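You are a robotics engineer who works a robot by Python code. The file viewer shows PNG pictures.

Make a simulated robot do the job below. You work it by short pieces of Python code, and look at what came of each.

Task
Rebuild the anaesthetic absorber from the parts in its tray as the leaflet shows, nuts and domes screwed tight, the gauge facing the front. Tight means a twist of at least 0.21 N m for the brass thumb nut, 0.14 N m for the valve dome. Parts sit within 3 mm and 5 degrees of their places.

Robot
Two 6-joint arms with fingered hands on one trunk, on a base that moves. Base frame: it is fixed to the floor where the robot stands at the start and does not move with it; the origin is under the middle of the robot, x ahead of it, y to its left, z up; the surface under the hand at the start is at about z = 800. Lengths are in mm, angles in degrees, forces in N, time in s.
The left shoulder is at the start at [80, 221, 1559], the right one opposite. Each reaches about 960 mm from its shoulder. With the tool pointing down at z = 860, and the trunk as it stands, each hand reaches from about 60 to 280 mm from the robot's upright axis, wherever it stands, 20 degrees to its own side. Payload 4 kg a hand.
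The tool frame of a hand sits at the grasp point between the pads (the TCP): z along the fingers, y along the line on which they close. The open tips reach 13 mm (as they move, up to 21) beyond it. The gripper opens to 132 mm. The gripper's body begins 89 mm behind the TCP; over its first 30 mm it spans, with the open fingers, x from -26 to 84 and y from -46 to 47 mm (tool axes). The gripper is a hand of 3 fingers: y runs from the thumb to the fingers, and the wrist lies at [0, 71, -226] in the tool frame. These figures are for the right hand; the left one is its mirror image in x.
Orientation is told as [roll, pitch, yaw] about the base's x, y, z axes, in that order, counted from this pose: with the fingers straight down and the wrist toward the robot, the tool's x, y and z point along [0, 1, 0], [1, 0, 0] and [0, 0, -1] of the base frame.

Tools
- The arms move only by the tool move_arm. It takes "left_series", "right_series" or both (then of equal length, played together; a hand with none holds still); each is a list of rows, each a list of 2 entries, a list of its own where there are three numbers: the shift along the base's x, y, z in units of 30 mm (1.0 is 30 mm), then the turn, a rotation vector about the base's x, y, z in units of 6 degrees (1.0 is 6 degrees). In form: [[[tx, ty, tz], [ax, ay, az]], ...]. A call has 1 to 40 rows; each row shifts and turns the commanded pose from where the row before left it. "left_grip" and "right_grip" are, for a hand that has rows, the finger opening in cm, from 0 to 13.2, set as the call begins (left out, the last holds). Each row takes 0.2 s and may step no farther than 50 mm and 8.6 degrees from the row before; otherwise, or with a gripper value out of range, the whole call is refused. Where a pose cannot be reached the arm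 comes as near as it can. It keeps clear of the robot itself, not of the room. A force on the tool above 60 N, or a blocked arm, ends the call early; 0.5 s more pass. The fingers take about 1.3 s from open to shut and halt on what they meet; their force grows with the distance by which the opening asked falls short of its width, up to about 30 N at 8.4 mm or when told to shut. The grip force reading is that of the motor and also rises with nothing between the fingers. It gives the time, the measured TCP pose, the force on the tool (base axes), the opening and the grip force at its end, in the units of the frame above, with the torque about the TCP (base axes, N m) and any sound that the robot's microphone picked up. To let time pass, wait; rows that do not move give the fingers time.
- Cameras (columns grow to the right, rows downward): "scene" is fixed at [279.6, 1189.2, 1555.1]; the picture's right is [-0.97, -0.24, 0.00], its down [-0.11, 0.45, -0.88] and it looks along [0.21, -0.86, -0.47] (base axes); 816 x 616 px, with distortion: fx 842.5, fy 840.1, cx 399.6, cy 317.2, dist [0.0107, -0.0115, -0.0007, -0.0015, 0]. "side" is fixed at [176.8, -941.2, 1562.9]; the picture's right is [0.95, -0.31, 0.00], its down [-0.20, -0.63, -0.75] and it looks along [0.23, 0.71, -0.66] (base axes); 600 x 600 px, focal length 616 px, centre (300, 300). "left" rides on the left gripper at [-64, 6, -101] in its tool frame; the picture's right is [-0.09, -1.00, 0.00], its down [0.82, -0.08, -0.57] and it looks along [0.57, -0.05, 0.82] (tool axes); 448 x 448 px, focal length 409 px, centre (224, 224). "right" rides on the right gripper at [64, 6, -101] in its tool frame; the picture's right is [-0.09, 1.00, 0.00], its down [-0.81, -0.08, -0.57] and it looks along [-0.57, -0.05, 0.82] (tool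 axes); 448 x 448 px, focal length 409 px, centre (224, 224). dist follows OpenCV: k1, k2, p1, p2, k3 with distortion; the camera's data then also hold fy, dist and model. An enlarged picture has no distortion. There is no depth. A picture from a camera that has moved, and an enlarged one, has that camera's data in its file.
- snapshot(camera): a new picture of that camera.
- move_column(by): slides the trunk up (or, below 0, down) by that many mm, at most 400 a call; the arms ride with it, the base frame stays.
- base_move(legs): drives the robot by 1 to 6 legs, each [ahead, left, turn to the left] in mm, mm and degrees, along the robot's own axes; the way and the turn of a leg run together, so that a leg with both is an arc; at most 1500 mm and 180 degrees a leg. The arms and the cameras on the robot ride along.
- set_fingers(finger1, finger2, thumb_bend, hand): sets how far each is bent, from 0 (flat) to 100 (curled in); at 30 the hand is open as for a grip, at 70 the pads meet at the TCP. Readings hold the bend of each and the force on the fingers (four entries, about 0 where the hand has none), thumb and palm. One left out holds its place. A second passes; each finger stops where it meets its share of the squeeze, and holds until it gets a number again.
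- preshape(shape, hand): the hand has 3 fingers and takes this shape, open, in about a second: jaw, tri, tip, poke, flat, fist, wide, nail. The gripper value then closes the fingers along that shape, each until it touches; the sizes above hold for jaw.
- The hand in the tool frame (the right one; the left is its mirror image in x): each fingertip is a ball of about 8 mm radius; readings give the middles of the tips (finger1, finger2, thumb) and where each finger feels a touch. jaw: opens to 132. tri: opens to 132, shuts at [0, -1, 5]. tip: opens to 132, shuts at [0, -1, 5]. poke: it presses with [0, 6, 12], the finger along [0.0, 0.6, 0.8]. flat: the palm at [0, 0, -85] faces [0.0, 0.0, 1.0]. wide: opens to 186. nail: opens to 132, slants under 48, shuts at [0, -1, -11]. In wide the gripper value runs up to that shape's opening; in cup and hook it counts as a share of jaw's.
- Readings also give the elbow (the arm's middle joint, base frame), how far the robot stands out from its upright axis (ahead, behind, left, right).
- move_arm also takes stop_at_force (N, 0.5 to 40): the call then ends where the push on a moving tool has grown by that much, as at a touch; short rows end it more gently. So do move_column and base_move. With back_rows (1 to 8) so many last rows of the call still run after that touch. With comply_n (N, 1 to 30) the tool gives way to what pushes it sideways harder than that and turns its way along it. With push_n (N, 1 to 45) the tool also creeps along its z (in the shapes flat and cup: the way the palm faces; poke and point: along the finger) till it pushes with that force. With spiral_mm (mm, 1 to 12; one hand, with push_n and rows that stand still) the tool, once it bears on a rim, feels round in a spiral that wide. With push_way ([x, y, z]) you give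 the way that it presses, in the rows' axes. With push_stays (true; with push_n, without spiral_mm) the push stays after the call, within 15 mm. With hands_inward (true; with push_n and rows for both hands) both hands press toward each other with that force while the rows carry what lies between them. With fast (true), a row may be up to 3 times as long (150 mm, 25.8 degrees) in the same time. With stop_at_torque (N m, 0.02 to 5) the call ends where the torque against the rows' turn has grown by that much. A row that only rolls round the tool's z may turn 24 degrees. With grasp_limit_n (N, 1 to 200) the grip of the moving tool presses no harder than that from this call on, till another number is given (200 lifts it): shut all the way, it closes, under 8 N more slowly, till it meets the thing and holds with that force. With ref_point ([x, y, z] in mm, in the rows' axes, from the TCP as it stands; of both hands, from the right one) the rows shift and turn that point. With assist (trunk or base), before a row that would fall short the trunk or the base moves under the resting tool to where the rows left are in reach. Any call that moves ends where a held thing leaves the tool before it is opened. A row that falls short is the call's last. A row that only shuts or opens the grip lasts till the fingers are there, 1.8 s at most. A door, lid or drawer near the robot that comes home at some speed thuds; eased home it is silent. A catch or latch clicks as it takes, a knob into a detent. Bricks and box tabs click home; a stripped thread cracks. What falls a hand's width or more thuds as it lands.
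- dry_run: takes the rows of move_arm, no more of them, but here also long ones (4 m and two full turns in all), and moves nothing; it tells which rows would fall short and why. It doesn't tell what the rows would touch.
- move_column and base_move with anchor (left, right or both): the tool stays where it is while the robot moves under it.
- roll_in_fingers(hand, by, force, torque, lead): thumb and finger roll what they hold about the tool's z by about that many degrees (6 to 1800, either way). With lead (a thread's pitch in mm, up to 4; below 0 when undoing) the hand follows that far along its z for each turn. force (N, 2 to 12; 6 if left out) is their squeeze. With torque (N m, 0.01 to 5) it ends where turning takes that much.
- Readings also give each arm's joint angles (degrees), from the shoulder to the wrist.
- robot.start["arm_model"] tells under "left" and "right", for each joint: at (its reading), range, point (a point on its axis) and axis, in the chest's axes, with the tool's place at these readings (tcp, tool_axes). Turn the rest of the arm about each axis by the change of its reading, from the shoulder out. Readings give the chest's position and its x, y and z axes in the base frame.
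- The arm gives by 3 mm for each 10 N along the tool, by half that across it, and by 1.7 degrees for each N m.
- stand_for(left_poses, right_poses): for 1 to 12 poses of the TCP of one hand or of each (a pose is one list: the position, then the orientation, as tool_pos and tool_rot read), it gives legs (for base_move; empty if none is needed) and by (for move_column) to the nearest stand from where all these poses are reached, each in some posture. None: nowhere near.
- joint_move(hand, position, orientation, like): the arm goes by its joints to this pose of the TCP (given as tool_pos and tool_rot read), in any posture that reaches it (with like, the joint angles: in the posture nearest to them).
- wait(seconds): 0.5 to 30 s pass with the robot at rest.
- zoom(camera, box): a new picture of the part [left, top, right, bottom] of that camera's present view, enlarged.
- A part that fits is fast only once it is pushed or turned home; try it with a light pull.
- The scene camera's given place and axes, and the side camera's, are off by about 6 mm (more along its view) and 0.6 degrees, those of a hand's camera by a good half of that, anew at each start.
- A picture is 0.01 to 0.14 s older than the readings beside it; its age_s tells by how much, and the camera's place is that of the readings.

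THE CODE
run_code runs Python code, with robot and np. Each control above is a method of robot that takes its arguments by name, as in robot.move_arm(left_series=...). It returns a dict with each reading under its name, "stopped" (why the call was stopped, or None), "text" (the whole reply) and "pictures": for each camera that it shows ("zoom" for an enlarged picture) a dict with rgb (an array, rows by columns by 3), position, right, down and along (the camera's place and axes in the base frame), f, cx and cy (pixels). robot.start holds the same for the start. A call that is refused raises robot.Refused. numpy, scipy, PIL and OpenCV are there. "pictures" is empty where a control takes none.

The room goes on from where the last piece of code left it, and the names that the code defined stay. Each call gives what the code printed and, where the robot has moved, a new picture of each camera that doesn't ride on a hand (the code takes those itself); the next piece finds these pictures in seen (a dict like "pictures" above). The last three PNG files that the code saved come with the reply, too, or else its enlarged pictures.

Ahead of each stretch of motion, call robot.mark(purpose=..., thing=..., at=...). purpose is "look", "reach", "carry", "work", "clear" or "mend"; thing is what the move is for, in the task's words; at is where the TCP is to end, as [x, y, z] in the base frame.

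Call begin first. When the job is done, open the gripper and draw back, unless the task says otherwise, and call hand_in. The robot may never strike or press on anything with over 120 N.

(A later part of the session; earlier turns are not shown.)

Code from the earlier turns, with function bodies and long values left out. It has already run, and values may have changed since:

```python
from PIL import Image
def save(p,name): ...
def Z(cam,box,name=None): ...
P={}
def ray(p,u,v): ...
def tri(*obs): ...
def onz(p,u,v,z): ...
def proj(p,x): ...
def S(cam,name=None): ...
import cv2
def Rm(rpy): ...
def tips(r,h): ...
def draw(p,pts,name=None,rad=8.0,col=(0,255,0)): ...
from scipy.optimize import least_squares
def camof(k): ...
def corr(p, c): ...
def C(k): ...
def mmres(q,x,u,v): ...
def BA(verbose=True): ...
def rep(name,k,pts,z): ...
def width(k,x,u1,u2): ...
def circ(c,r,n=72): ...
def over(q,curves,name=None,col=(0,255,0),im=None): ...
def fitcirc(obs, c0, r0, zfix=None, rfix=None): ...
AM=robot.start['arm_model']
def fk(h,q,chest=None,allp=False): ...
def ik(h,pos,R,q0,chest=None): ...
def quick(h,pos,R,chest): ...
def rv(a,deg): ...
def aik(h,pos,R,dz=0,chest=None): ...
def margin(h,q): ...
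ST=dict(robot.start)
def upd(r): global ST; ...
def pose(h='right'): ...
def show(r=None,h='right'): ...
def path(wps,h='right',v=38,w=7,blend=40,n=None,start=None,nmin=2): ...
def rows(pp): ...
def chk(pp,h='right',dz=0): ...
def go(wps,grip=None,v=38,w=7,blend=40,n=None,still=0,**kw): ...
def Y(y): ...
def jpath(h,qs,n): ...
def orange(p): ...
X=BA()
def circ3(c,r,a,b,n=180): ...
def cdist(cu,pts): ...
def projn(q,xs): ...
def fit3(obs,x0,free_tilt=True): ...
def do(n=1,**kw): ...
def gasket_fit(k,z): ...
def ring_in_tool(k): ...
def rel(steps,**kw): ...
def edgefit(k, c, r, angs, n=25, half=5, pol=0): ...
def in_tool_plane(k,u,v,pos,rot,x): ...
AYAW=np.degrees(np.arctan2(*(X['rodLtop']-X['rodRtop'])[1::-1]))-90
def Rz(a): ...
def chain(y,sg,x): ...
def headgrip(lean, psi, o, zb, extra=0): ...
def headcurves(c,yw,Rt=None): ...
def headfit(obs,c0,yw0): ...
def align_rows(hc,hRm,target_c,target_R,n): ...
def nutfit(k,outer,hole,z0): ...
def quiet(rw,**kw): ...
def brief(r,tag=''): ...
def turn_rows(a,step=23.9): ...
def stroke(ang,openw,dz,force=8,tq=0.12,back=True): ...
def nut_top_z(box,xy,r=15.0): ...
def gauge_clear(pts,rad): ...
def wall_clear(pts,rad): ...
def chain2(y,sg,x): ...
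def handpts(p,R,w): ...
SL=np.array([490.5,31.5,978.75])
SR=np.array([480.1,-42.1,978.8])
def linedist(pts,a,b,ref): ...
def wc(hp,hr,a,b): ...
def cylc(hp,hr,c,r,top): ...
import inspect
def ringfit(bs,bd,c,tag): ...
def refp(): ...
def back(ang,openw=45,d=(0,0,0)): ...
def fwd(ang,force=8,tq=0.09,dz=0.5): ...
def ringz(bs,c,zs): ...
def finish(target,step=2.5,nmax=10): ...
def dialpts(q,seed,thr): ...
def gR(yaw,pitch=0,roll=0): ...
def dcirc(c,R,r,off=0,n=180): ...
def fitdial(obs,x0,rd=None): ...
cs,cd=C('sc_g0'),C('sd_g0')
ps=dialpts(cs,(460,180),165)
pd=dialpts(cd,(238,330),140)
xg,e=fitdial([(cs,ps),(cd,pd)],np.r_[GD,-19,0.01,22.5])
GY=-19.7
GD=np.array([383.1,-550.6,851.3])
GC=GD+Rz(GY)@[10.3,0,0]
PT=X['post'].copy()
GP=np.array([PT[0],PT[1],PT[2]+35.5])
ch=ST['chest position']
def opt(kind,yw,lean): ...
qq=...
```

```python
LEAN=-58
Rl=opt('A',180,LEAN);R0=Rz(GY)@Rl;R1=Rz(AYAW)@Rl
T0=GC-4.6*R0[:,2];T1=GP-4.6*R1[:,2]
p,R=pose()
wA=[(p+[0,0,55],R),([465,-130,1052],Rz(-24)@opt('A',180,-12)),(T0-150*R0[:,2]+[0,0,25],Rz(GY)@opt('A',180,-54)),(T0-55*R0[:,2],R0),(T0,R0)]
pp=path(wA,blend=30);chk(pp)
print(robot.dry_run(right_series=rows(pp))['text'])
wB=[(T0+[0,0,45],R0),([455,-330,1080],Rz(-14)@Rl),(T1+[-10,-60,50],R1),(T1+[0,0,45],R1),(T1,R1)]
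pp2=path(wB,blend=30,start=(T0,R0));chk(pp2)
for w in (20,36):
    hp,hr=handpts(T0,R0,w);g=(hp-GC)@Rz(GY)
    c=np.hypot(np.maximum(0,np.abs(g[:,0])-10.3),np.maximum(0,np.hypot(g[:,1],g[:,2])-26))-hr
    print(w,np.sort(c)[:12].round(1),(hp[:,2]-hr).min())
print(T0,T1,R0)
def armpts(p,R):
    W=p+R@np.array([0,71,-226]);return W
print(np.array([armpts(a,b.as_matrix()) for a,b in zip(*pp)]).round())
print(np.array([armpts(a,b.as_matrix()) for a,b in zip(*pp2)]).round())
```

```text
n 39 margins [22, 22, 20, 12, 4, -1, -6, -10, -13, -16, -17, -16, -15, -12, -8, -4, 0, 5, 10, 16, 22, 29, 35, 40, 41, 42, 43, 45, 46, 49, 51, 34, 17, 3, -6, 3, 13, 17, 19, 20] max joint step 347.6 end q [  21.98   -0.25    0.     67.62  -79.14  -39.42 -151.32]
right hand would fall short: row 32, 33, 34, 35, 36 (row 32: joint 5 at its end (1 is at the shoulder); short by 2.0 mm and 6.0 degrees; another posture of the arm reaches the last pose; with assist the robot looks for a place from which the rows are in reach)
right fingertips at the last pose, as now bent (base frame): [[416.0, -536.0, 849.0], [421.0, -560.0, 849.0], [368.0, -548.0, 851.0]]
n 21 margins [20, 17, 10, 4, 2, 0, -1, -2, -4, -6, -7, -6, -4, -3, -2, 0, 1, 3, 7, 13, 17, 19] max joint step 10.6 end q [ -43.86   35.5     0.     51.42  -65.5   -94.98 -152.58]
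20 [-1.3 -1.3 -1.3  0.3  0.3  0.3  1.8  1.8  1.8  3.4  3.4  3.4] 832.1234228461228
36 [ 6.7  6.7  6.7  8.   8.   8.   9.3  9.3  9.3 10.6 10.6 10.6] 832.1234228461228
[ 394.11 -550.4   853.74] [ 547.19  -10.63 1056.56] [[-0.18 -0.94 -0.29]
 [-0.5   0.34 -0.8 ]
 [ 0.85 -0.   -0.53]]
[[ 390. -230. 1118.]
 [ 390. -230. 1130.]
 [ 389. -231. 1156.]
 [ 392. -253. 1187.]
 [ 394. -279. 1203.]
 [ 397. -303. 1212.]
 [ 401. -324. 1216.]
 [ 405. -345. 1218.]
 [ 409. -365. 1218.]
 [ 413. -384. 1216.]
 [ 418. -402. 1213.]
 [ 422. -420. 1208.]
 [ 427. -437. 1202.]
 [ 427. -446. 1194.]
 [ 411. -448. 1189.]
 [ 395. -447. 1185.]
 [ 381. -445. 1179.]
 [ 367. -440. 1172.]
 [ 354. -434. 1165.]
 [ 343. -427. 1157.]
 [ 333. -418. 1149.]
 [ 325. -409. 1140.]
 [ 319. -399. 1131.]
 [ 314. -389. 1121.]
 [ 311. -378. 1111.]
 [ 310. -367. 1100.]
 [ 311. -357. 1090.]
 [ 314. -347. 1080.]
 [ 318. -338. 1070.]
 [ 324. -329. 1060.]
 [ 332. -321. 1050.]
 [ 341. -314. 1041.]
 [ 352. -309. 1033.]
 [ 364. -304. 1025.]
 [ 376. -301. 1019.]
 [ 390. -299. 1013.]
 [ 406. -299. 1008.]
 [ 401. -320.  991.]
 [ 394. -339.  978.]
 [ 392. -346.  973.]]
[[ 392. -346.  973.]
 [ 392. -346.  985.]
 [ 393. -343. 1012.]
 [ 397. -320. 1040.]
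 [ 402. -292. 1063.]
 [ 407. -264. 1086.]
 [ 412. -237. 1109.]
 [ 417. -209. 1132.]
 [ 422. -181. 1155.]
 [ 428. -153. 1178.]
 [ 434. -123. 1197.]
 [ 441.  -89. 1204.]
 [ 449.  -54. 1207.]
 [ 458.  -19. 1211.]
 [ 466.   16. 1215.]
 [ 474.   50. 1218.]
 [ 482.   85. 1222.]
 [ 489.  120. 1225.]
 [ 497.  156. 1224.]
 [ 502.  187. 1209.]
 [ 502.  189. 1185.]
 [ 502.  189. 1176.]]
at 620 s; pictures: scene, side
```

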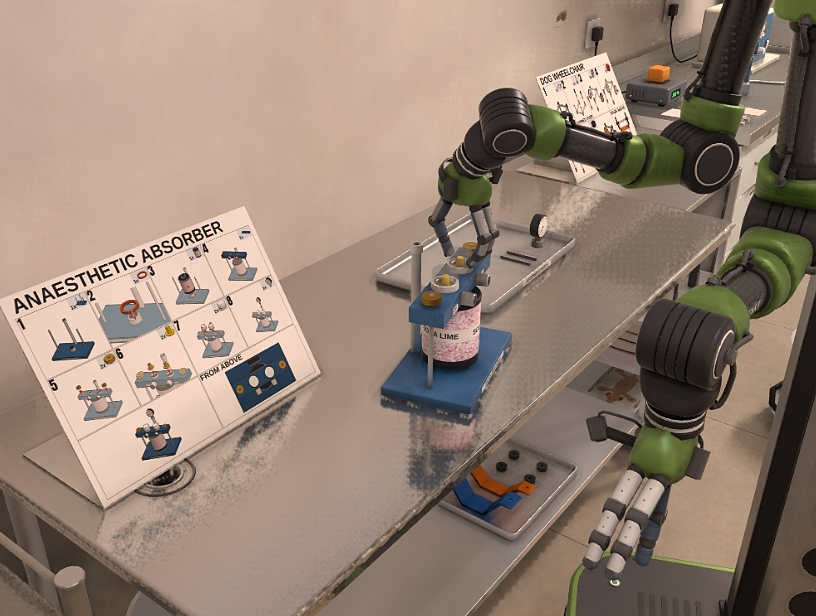

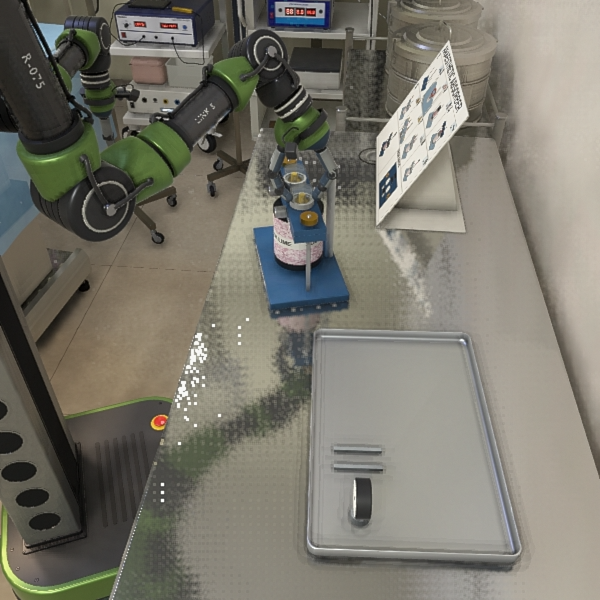

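```python
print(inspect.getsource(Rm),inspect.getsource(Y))
R0=np.array([[0,1,0],[1,0,0],[0,0,-1.]])
print(pose(),Y(0))
import re
used=set()
for k,v in list(globals().items()):
    if inspect.isfunction(v) and v.__globals__ is globals():
        used|={n for n in v.__code__.co_names if n in globals() and not inspect.isfunction(globals()[n]) and not inspect.ismodule(globals()[n])}
print(sorted(used))
Rl=opt('A',180,LEAN);RG0=Rz(GY)@Rl;RG1=Rz(AYAW)@Rl
TG0=GC-4.6*RG0[:,2];TG1=GP-4.6*RG1[:,2]
p,R=pose()
wA=[(p+[0,0,55],R),([465,-130,1052],Rz(-24)@opt('A',180,-12)),(TG0-150*RG0[:,2]+[0,0,25],Rz(GY)@opt('A',180,-54)),(TG0-55*RG0[:,2],RG0),(TG0,RG0)]
pp=path(wA,blend=30);chk(pp)
def qs(pp,dz=0):
    return np.array([aik('right',a,b.as_matrix(),dz,ST['chest position']) for a,b in zip(*pp)]).round()
print(qs(pp))
wB=[(TG0+[0,0,45],RG0),([455,-330,1080],Rz(-14)@Rl),(TG1+[-10,-60,50],RG1),(TG1+[0,0,45],RG1),(TG1,RG1)]
pp2=path(wB,blend=30,start=(TG0,RG0));chk(pp2);print(qs(pp2))
```

```text
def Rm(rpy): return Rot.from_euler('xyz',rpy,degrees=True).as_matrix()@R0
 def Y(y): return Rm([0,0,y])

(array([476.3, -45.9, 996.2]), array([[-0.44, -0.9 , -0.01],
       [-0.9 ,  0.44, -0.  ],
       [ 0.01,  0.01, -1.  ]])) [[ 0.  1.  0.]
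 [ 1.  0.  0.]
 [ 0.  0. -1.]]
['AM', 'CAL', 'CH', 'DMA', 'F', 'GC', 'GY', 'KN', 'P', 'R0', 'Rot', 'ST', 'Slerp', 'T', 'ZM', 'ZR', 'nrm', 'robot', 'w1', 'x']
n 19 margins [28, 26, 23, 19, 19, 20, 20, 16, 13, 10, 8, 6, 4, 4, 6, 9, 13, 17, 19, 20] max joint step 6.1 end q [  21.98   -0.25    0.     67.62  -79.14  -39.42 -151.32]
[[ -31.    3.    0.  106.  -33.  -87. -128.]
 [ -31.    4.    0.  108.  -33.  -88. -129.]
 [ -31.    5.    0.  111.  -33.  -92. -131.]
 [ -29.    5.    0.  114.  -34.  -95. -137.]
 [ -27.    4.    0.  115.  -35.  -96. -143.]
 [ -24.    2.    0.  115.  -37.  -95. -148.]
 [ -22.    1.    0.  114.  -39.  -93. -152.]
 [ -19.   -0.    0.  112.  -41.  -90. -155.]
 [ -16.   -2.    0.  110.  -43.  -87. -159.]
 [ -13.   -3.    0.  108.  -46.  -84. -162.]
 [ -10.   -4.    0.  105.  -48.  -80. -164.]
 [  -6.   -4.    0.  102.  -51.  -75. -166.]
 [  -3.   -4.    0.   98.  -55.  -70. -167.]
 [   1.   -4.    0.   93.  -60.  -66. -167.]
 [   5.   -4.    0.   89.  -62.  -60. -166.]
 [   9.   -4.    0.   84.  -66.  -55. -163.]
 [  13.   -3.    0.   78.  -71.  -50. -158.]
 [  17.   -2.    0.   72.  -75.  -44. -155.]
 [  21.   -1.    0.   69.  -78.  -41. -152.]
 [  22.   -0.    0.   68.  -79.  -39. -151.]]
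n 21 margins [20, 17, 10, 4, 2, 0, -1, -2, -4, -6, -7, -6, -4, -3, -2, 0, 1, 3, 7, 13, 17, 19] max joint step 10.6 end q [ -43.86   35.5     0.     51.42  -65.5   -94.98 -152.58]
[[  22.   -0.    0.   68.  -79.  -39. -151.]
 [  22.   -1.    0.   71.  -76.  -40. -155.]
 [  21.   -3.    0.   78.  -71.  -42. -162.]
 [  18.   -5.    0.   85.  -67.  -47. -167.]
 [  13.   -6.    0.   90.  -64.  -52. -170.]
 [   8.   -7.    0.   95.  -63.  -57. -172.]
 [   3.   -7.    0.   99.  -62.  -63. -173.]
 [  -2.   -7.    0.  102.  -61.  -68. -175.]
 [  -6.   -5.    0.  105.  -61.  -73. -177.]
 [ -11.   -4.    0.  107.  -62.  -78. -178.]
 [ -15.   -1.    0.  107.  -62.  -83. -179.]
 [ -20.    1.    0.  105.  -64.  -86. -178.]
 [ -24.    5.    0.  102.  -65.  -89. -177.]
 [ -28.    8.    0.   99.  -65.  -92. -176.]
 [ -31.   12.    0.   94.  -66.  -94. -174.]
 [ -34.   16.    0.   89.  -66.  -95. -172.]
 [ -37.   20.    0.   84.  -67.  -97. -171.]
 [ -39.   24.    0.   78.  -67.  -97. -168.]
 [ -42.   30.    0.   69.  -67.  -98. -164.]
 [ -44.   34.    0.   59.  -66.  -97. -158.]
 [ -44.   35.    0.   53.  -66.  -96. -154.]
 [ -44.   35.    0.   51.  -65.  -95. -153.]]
at 620 s; pictures: none, as the robot has not moved
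```

```python
p,R=pose()
wA=[(p+[0,0,55],R),([465,-130,1052],Rz(-32)@opt('A',180,-12)),(TG0-170*RG0[:,2]+[0,0,25],Rz(-29)@opt('A',180,-50)),(TG0-60*RG0[:,2],RG0),(TG0,RG0)]
pp=path(wA,blend=30);chk(pp)
print(robot.dry_run(right_series=rows(pp))['text'])
wB=[(TG0+[0,0,40],RG0),([420,-480,1000],Rz(-30)@Rl),([470,-260,1100],Rz(-28)@Rl),(TG1+[-8,-40,48],Rz(-12)@Rl),(TG1+[0,0,40],RG1),(TG1,RG1)]
pp2=path(wB,blend=30,start=(TG0,RG0));chk(pp2)
print(robot.dry_run(right_series=rows(pp)[:19]+rows(pp2)[:21])['text'] if len(rows(pp))<=19 else len(rows(pp)))
print(np.array([armpts(a,b.as_matrix()) for a,b in zip(*pp)]).round())
# hand clearance to the assembly on the way out
for a,b in zip(*pp):
    hp,hr=handpts(a,b.as_matrix(),46)
    print(a.round(),round(cylc(hp,hr,X['post'],10.5,1018.6)),round(cylc(hp,hr,SR,21,1001.5)),round(cylc(hp,hr,X['rodRtop'],17,986)))
```

```text
n 19 margins [28, 26, 23, 18, 16, 16, 17, 20, 18, 15, 12, 10, 9, 8, 9, 11, 14, 17, 19, 20] max joint step 7.6 end q [  21.98   -0.25    0.     67.62  -79.14  -39.42 -151.32]
every row is in reach
right fingertips at the last pose, as now bent (base frame): [[374.0, -552.0, 861.0], [374.0, -538.0, 841.0], [422.0, -560.0, 852.0]]
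n 21 margins [20, 17, 9, 5, 3, 1, 0, 0, 0, 0, 0, 0, 0, 0, 2, 3, 5, 7, 9, 13, 17, 19] max joint step 8.3 end q [ -43.86   35.5     0.     51.42  -65.5   -94.98 -152.58]
every row is in reach
right fingertips at the last pose, as now bent (base frame): [[529.0, -16.0, 1064.0], [526.0, -3.0, 1044.0], [578.0, -15.0, 1055.0]]
[[ 415.  -14. 1223.]
 [ 415.  -14. 1234.]
 [ 415.  -15. 1260.]
 [ 419.  -26. 1277.]
 [ 425.  -42. 1275.]
 [ 431.  -62. 1268.]
 [ 437.  -80. 1252.]
 [ 443. -100. 1236.]
 [ 448. -120. 1218.]
 [ 452. -141. 1198.]
 [ 456. -163. 1178.]
 [ 460. -186. 1156.]
 [ 463. -209. 1133.]
 [ 460. -231. 1106.]
 [ 446. -252. 1076.]
 [ 429. -273. 1044.]
 [ 412. -293. 1012.]
 [ 401. -321.  990.]
 [ 394. -339.  978.]
 [ 392. -346.  973.]]
[476. -46. 996.] 39 0 30
[ 476.  -46. 1008.] 40 0 33
[ 476.  -47. 1034.] 45 20 48
[ 473.  -72. 1051.] 72 36 54
[ 468. -108. 1052.] 105 45 53
[ 464. -143. 1047.] 128 65 47
[ 461. -178. 1038.] 152 91 51
[ 459. -212. 1028.] 170 114 71
[ 456. -247. 1018.] 188 137 94
[ 453. -282. 1008.] 209 160 113
[ 450. -317.  997.] 233 183 135
[ 448. -351.  987.] 259 209 156
[ 445. -386.  977.] 287 237 181
[ 440. -419.  962.] 316 265 206
[ 432. -446.  940.] 344 291 232
[ 423. -471.  915.] 370 317 257
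[ 413. -497.  892.] 398 343 284
[ 403. -525.  871.] 427 372 313
[ 397. -543.  858.] 447 392 333
[ 394. -550.  854.] 454 399 340
at 620 s; pictures: scene, side
```

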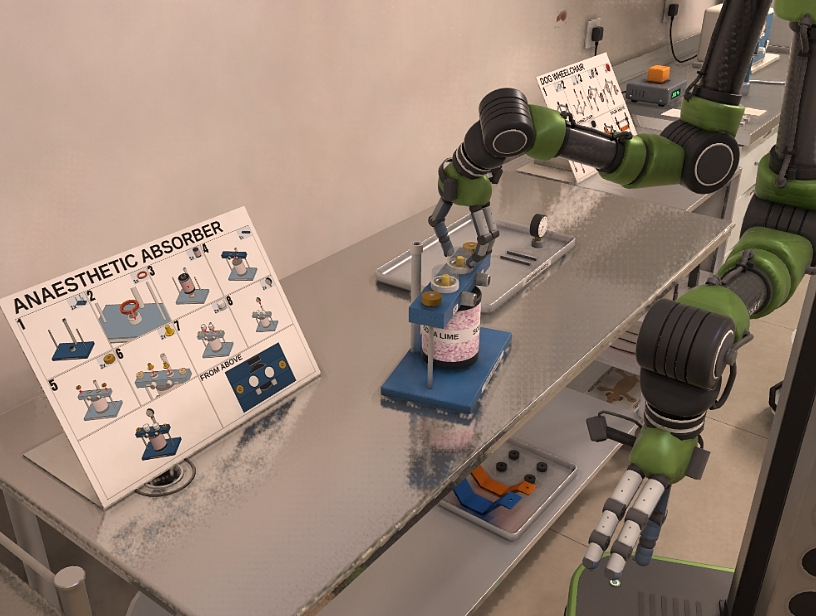

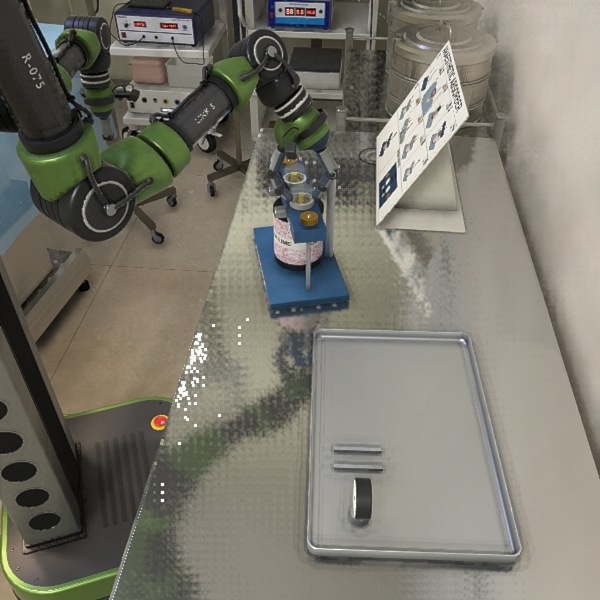

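```python
robot.mark(purpose='clear',thing='valve dome',at=[477,-45,1050])
r=quiet([(0,0,0)]*2+[(0.5,0.5,3)],grip=47);brief(r)
robot.mark(purpose='reach',thing='gauge',at=[float(a) for a in TG0])
p,R=pose();wA[0]=(p+[0,0,52],R)
r=go(wA,blend=30,v=36,still=1)
P['sc_g1']=Z('scene',[498,198,578,258],'a.png')
P['sd_g1']=Z('side',[307,438,417,548],'b.png')
P['R_g1']=robot.snapshot(camera='right')['pictures']['right'];save(P['R_g1'],'c.png')
```

```text
t 622.6 None [478.5, -43.1, 998.9] [0.5, -0.4, 153.9] F [0.1, -0.5, 0.0] T [-0.02, -0.02, 0.0] w 46.5 ff [0.1, 0.0, 0.1] []
t 628.0 stop: None | pos [395.1, -550.1, 853.5] rot [57.7, 0.0, 160.3] F [-0.7, 0.2, -0.3] T [-0.02, 0.01, 0.04] w 46.5 gf 0.1 ff [0.0, 0.1, 0.0, 0.0, 0.1, 0.0] tips [[12.1, 31.8, 4.9], [-12.3, 31.5, 4.8], [-0.3, -33.5, 3.1]] q [22.0, -0.8, 0.0, 68.8, -78.5, -39.4, -151.8] chest [1.8, -1.0, 1512.4]
    ["right joints allow a turn about the tool's z of: [80.0, -10.0]"]
at 628 s; pictures: scene, side, a.png, b.png, c.png
```

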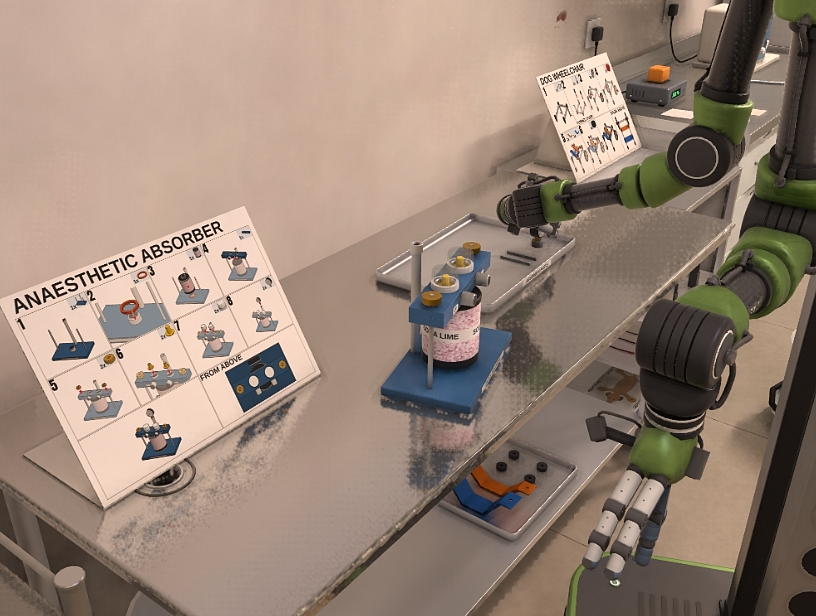

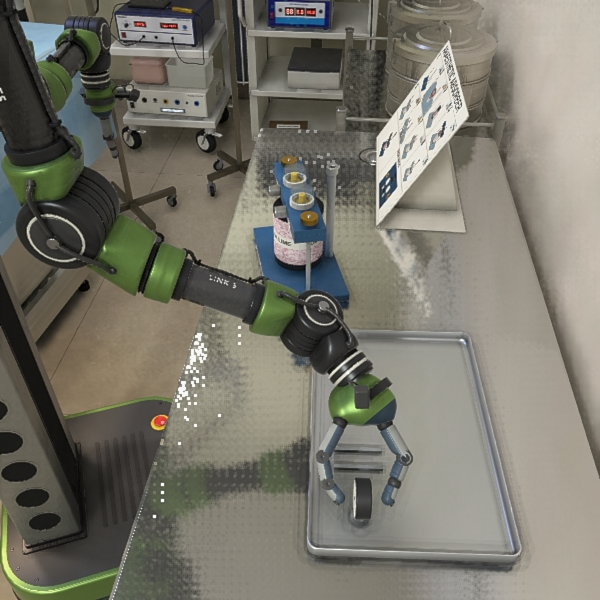

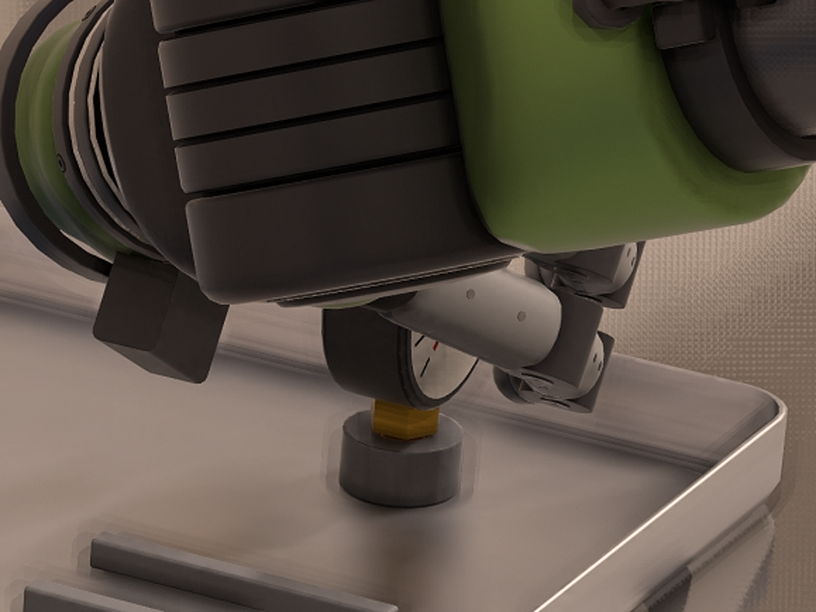

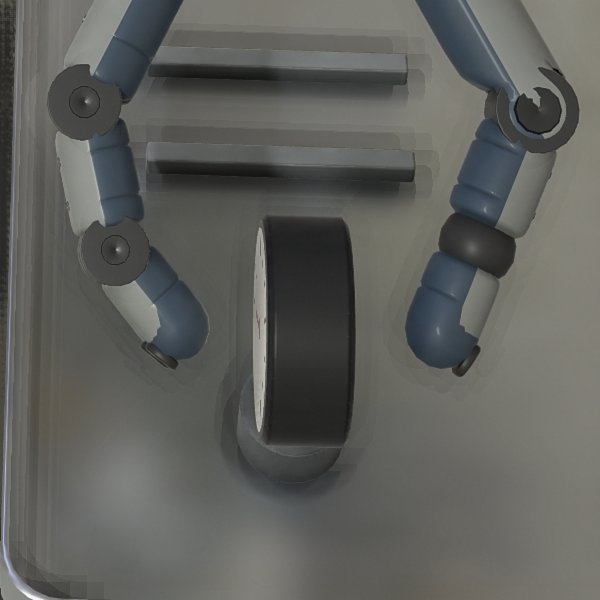

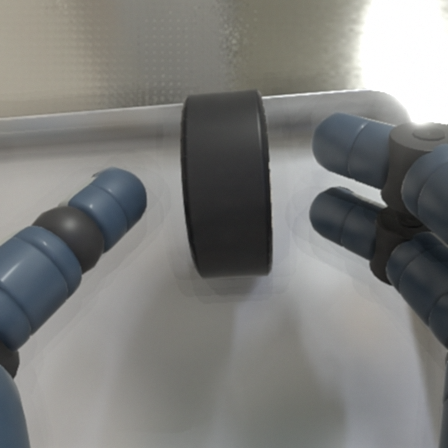

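```python
r=do(7,grip=0,grasp_limit_n=18)
P['sd_g2']=Z('side',[307,438,417,548],'b.png')
P['sc_g2']=Z('scene',[508,208,572,256],'a.png')
P['R_g2']=Z('right',[104,64,344,304])
q=C('R_g2');Rg=Rz(GY)
over(q,[dcirc(GC,Rg,25.7,-8.7),dcirc(GC,Rg,25.7,8.7)],'c.png')
print(np.array(tips(ST,'right'))@Rg-GC@Rg)
```

```text
t 630.7 stop: None | pos [395.3, -550.1, 853.3] rot [57.7, 0.0, 160.3] F [-0.3, 1.0, -0.1] T [-0.01, -0.03, -0.02] w 16.2 gf 18.1 ff [9.6, 9.0, 0.1, 0.1, 18.5, 0.0] tips [[11.7, 17.5, 4.8], [-12.2, 17.1, 5.5], [0.1, -13.7, 2.8]] q [22.0, -0.8, 0.0, 68.7, -78.5, -39.4, -151.8] chest [1.8, -1.1, 1512.4]
    ["right joints allow a turn about the tool's z of: [80.0, -10.0]"]
[[-16.48  -5.73   9.32]
 [-16.08   6.45 -11.25]
 [ 14.72   2.16   0.59]]
at 631 s; pictures: scene, side, b.png, a.png, c.png
```

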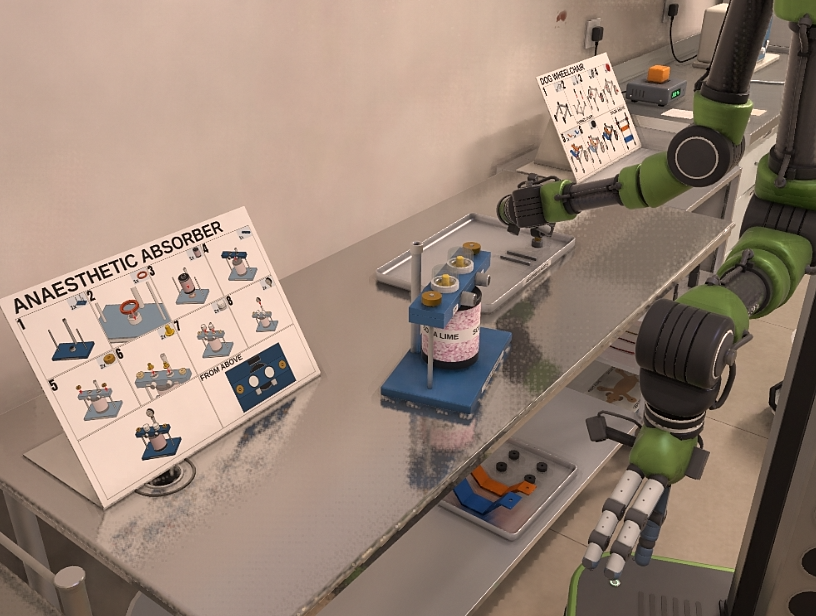

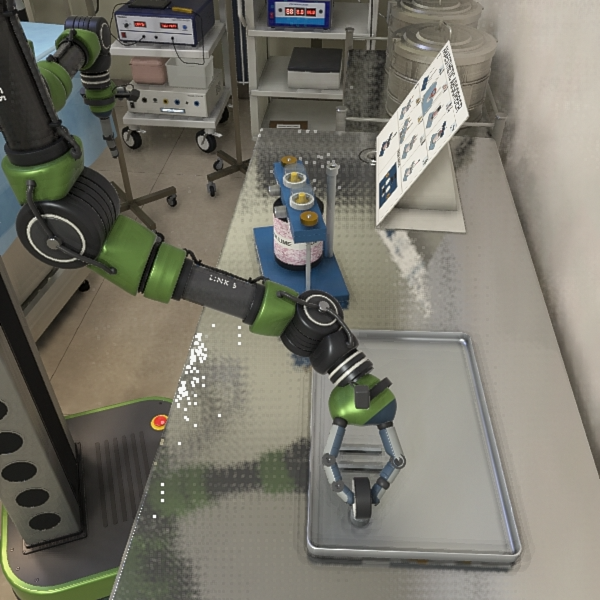

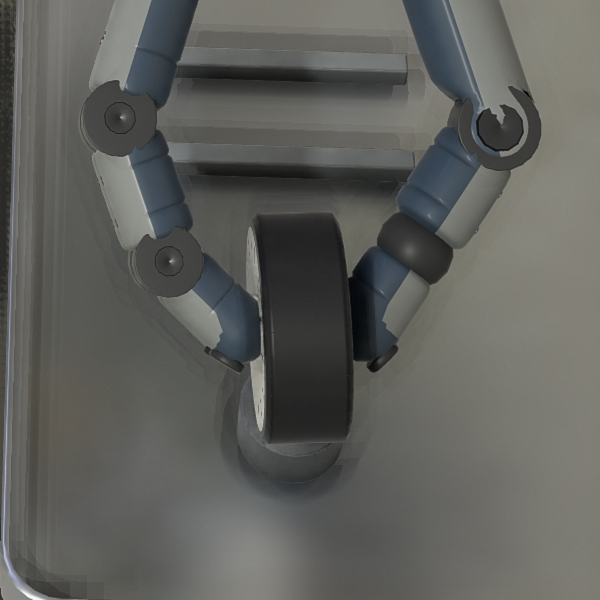

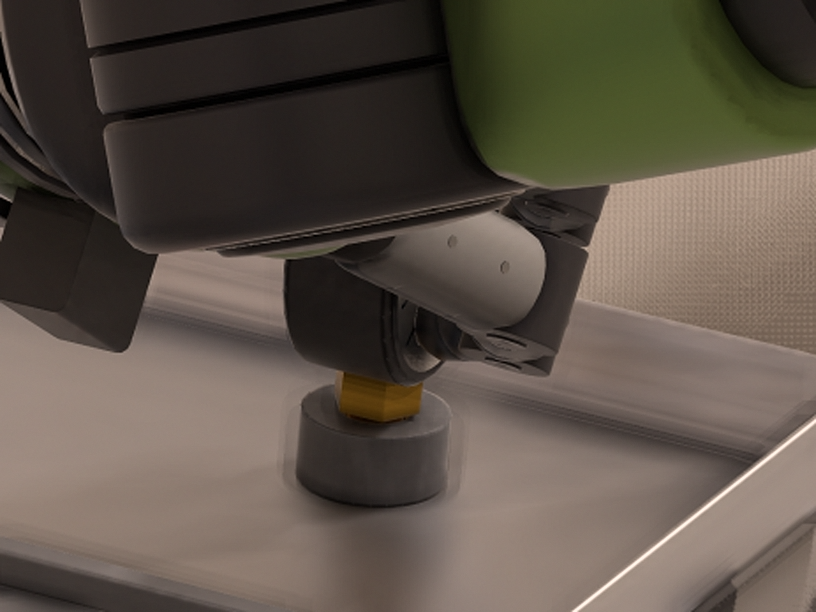

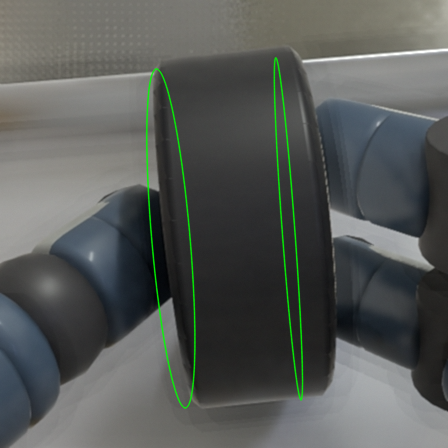

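```python
robot.mark(purpose='carry',thing='gauge',at=[float(a) for a in TG1])
r=rel([(0,0,3),(0,0,5),(0,0,5),(0,0,5),(0,0,5),(0,0,5)],stop_at_force=10)
P['sd_g3']=Z('side',[317,448,407,538],'b.png')
P['sc_g3']=Z('scene',[508,208,572,256],'a.png')
P['R_g3']=Z('right',[104,64,344,304],'c.png')
```

```text
t 632.4 stop: None | pos [394.8, -550.1, 882.5] rot [57.7, 0.0, 160.3] F [-0.7, 0.1, -1.1] T [0.01, 0.0, 0.03] w 16.0 gf 17.9 ff [9.2, 8.5, 0.0, 0.0, 17.8, 0.0] tips [[11.7, 17.5, 4.8], [-12.2, 17.1, 5.5], [0.1, -13.7, 2.8]] q [22.1, -3.0, 0.0, 76.5, -72.1, -40.6, -160.2] chest [1.7, -1.0, 1512.4]
    ["right joints allow a turn about the tool's z of: [340.0, 0.0]"]
at 632 s; pictures: scene, side, b.png, a.png, c.png
```

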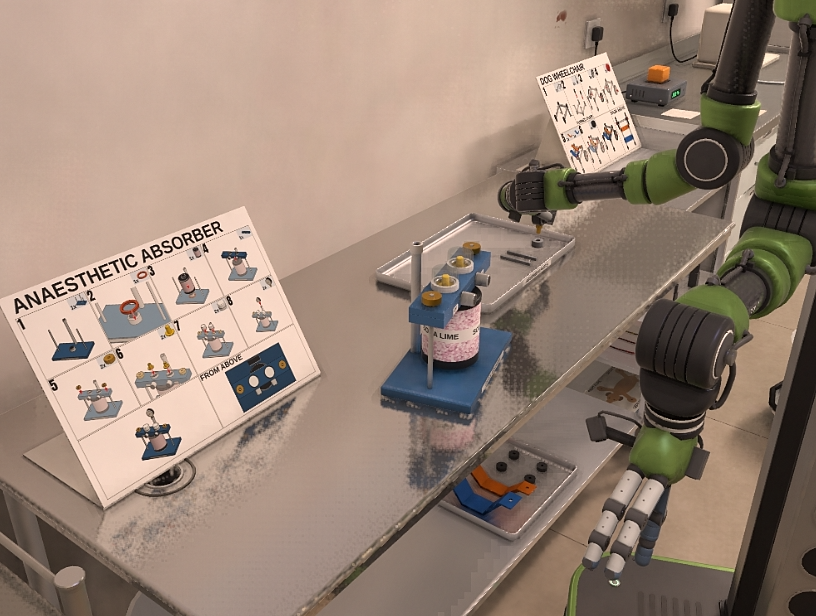

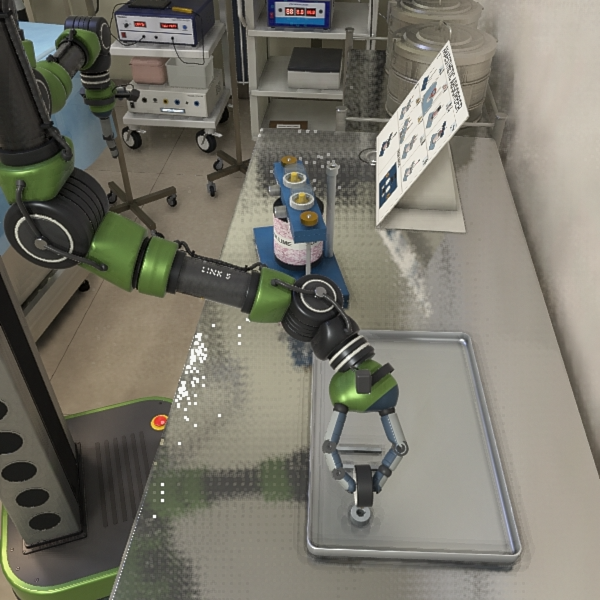

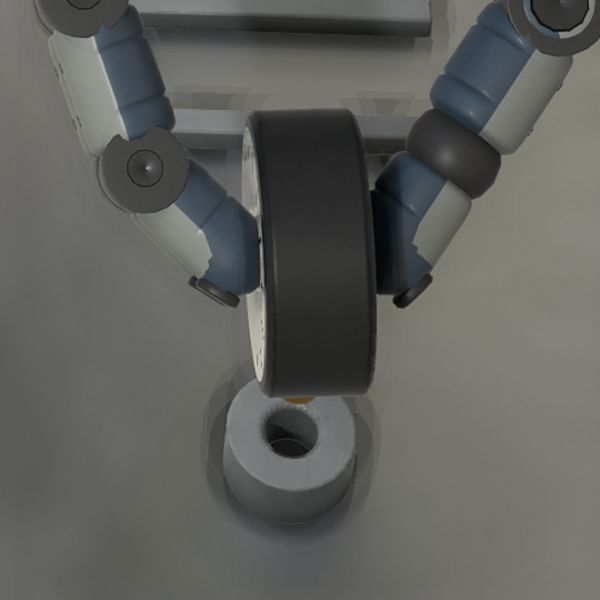

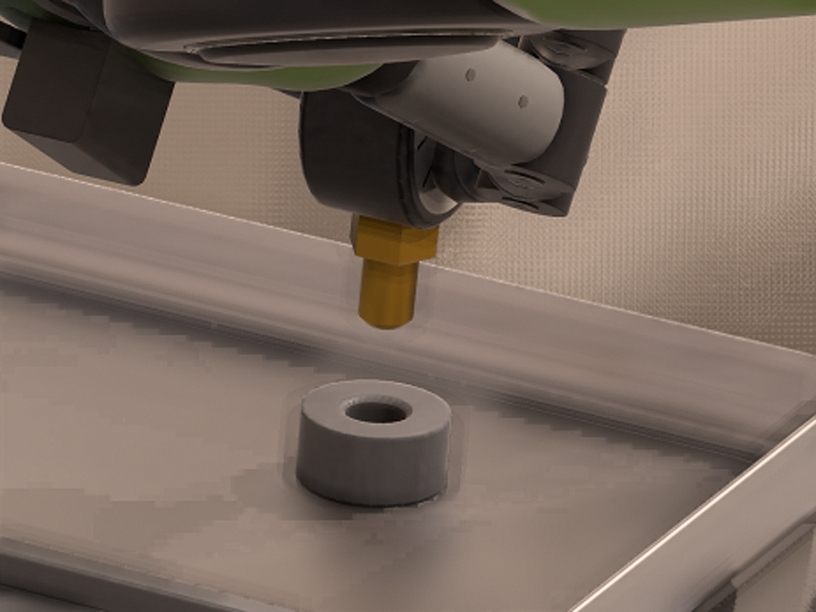

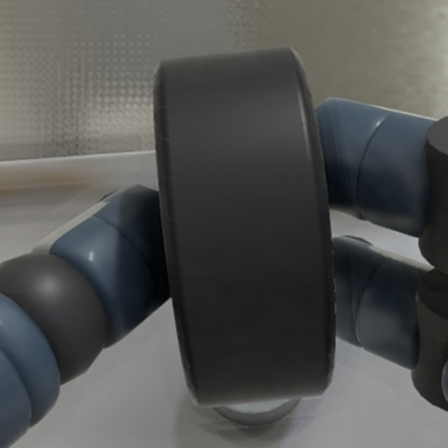

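```python
p,R=pose()
RG1=Rz(AYAW-2.8)@Rl;TG1=GP-4.6*RG1[:,2]+Rz(AYAW)@[1.5,0,0]
wB=[([415,-510,960],Rz(-36)@Rl),([470,-290,1095],Rz(-38)@Rl),(TG1+[-10,-50,46],Rz(-17)@Rl),(TG1+[0,0,42],RG1),(TG1+[0,0,24],RG1)]
pp2=path(wB,blend=30,v=34);chk(pp2)
print(robot.dry_run(right_series=rows(pp2))['text'])
for a,b in zip(*pp2):
    Rr=b.as_matrix();hp,hr=handpts(a,Rr,17);gc=a+4.6*Rr[:,2]
    hp=np.vstack([hp,gc-[0,0,43],gc]);hr=np.r_[hr,5,26]
    print(a.round(),armpts(a,Rr).round(),round(cylc(hp,hr,X['post'],10.5,1018.6)),round(cylc(hp,hr,SR,21,1001.5)),round(cylc(hp,hr,SL,21,1001.5)),round(cylc(hp,hr,X['rodRtop'],17,986)))
```

```text
n 22 margins [11, 10, 9, 8, 8, 7, 6, 5, 5, 4, 3, 3, 3, 4, 4, 6, 7, 8, 10, 11, 13, 16, 16] max joint step 9.9 end q [ -43.28   37.02    0.     53.01  -65.67  -98.3  -154.52]
every row is in reach
right fingertips at the last pose, as now bent (base frame): [[530.0, -18.0, 1087.0], [532.0, -6.0, 1067.0], [562.0, -16.0, 1078.0]]
[ 395. -550.  882.] [ 392. -346. 1003.] 454 399 473 340
[ 397. -545.  892.] [ 402. -342. 1012.] 448 393 467 334
[ 403. -535.  912.] [ 422. -332. 1032.] 434 380 455 321
[ 410. -520.  940.] [ 451. -320. 1060.] 416 364 438 304
[ 417. -499.  965.] [ 473. -303. 1085.] 393 343 417 284
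[ 424. -473.  983.] [ 481. -276. 1103.] 366 316 390 258
[ 431. -445. 1000.] [ 488. -249. 1119.] 338 290 364 234
[ 438. -418. 1016.] [ 496. -222. 1136.] 311 265 338 211
[ 445. -391. 1033.] [ 504. -195. 1153.] 285 242 314 191
[ 452. -363. 1050.] [ 511. -168. 1170.] 261 221 291 175
[ 459. -336. 1067.] [ 519. -141. 1187.] 239 203 270 164
[ 465. -308. 1083.] [ 527. -113. 1203.] 220 189 252 154
[ 474. -278. 1094.] [ 532.  -83. 1214.] 198 172 231 141
[ 483. -247. 1096.] [ 531.  -48. 1216.] 173 150 206 127
[ 492. -216. 1097.] [ 531.  -15. 1217.] 150 130 182 114
[ 502. -184. 1098.] [ 530.   18. 1218.] 131 114 160 92
[ 511. -153. 1100.] [ 529.   51. 1219.] 116 103 140 77
[ 521. -121. 1101.] [ 529.   83. 1220.] 102 84 123 72
[ 530.  -90. 1102.] [ 528.  115. 1221.] 75 69 110 76
[ 539.  -58. 1102.] [ 524.  146. 1221.] 48 63 95 88
[ 546.  -26. 1099.] [ 517.  176. 1219.] 31 64 75 106
[ 549.  -11. 1088.] [ 514.  191. 1208.] 19 62 62 111
[ 549.  -11. 1081.] [ 514.  191. 1200.] 12 57 58 107
at 632 s; pictures: scene, side
```

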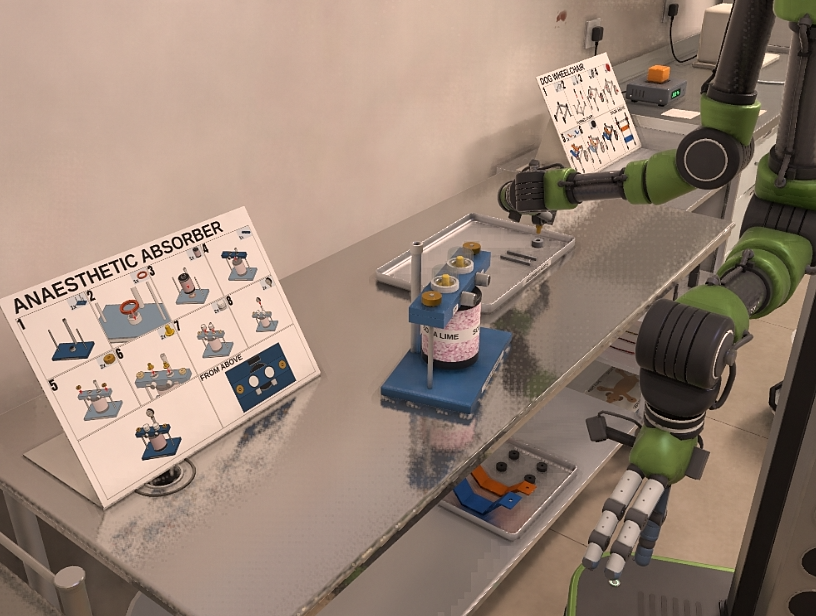

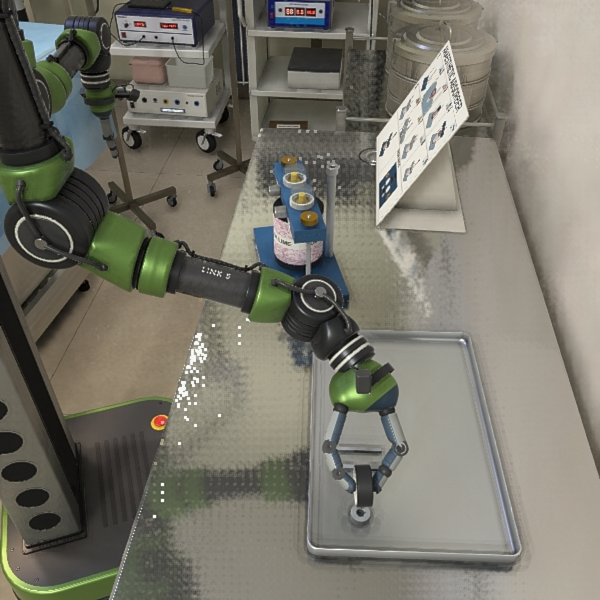

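```python
r=go(wB,blend=30,v=34,still=1)
P['sc_g4']=Z('scene',[381,200,457,257],'a.png')
P['sd_g4']=Z('side',[302,118,368,184],'b.png')
P['R_g4']=robot.snapshot(camera='right')['pictures']['right'];save(P['R_g4'],'c.png')
```

```text
t 638.0 stop: None | pos [548.2, -9.8, 1081.0] rot [58.2, 0.0, 169.6] F [-0.7, 0.4, 0.1] T [0.02, -0.02, -0.03] w 15.9 gf 18.3 ff [8.4, 9.0, 0.0, 0.0, 17.5, 0.0] tips [[11.7, 15.3, 5.4], [-12.1, 16.9, 5.0], [-0.3, -15.1, 4.6]] q [-43.6, 36.5, 0.0, 54.2, -65.9, -98.8, -154.9] chest [2.9, 1.9, 1512.3]
    ["right joints allow a turn about the tool's z of: [40.0, -10.0]"]
at 638 s; pictures: scene, side, a.png, b.png, c.png
```

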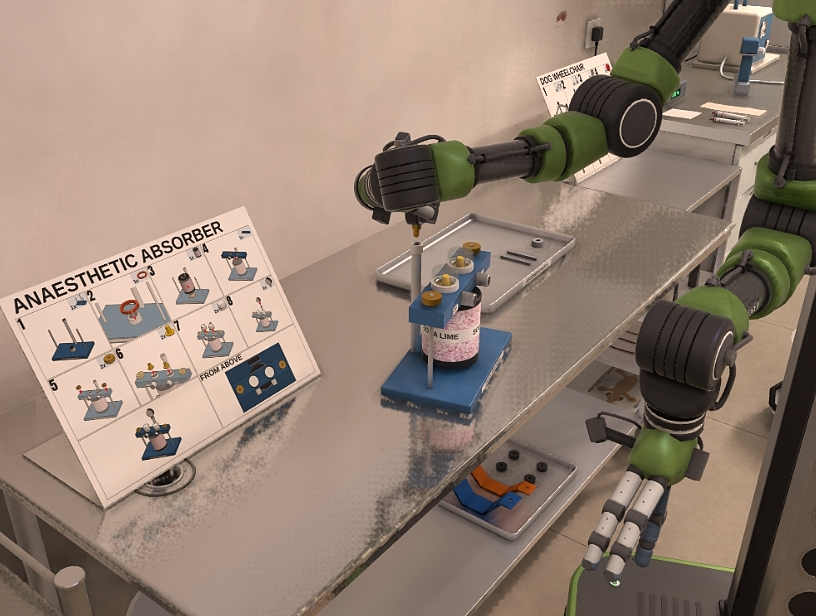

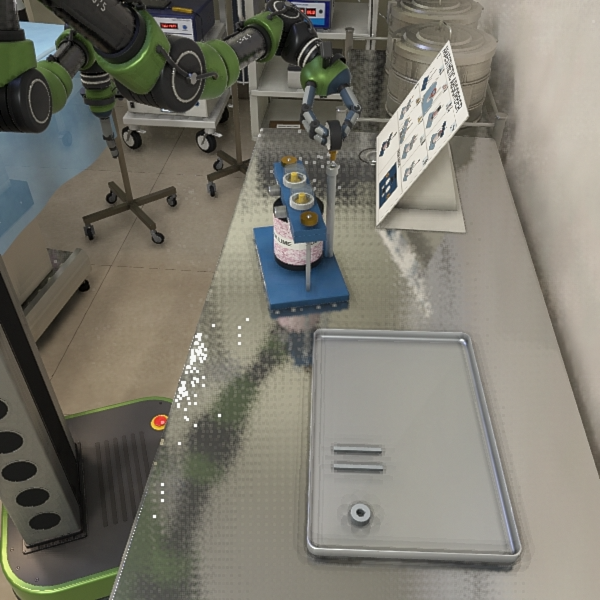

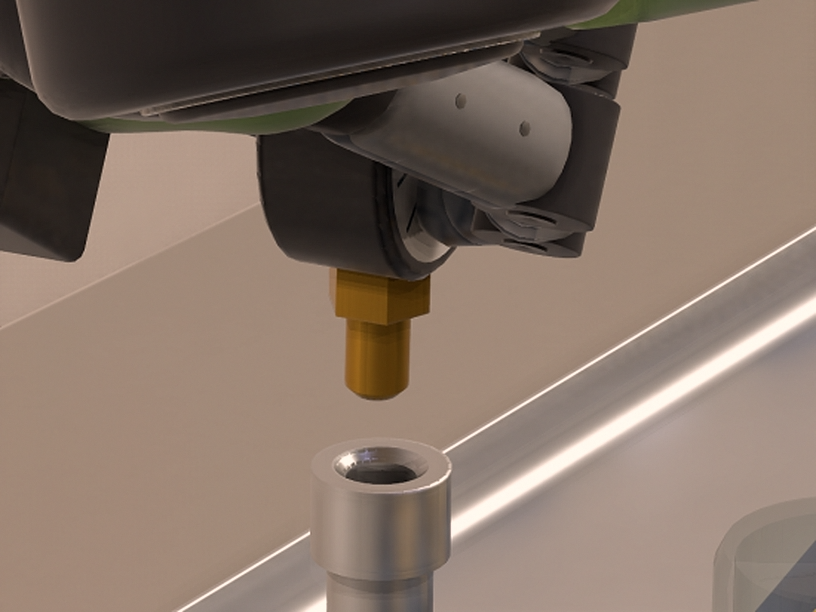

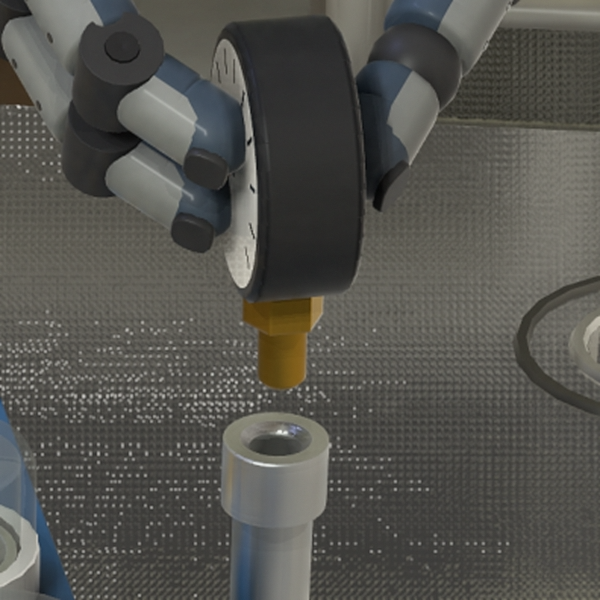

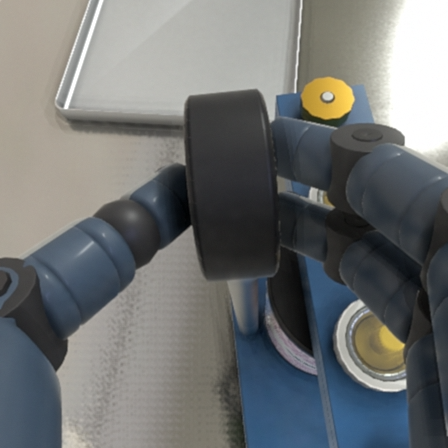

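```python
cs,cd=C('sc_g4'),C('sd_g4')
tip_,e1=tri((cs,377,390),(cd,282,380));bore,e2=tri((cs,381,465),(cd,275.5,437))
print('tip',tip_,e1,'bore',bore,e2,'d',bore-tip_)
def whitepts(q,thr,box,sat=40):
    im=q['rgb'].astype(np.float32);g=cv2.GaussianBlur(im.mean(2),(0,0),0.8)
    m=np.zeros(g.shape,np.uint8);l,t,r_,b=box;m[t:b,l:r_]=(g>thr)[t:b,l:r_];return m
crop=Image.fromarray(cd['rgb']).crop((190,0,390,310)).resize((600,930),Image.LANCZOS);crop.save('a.png')
crop=Image.fromarray(cs['rgb']).crop((240,110,490,410)).resize((750,900),Image.LANCZOS);crop.save('b.png')
```

```text
tip [ 547.49  -14.03 1031.09] [0.2317288981649942, 0.23172889816480402] bore [ 546.67  -14.22 1019.  ] [0.07422095321067294, 0.0742209532103872] d [ -0.82  -0.19 -12.1 ]
at 638 s; pictures: a.png, b.png
```

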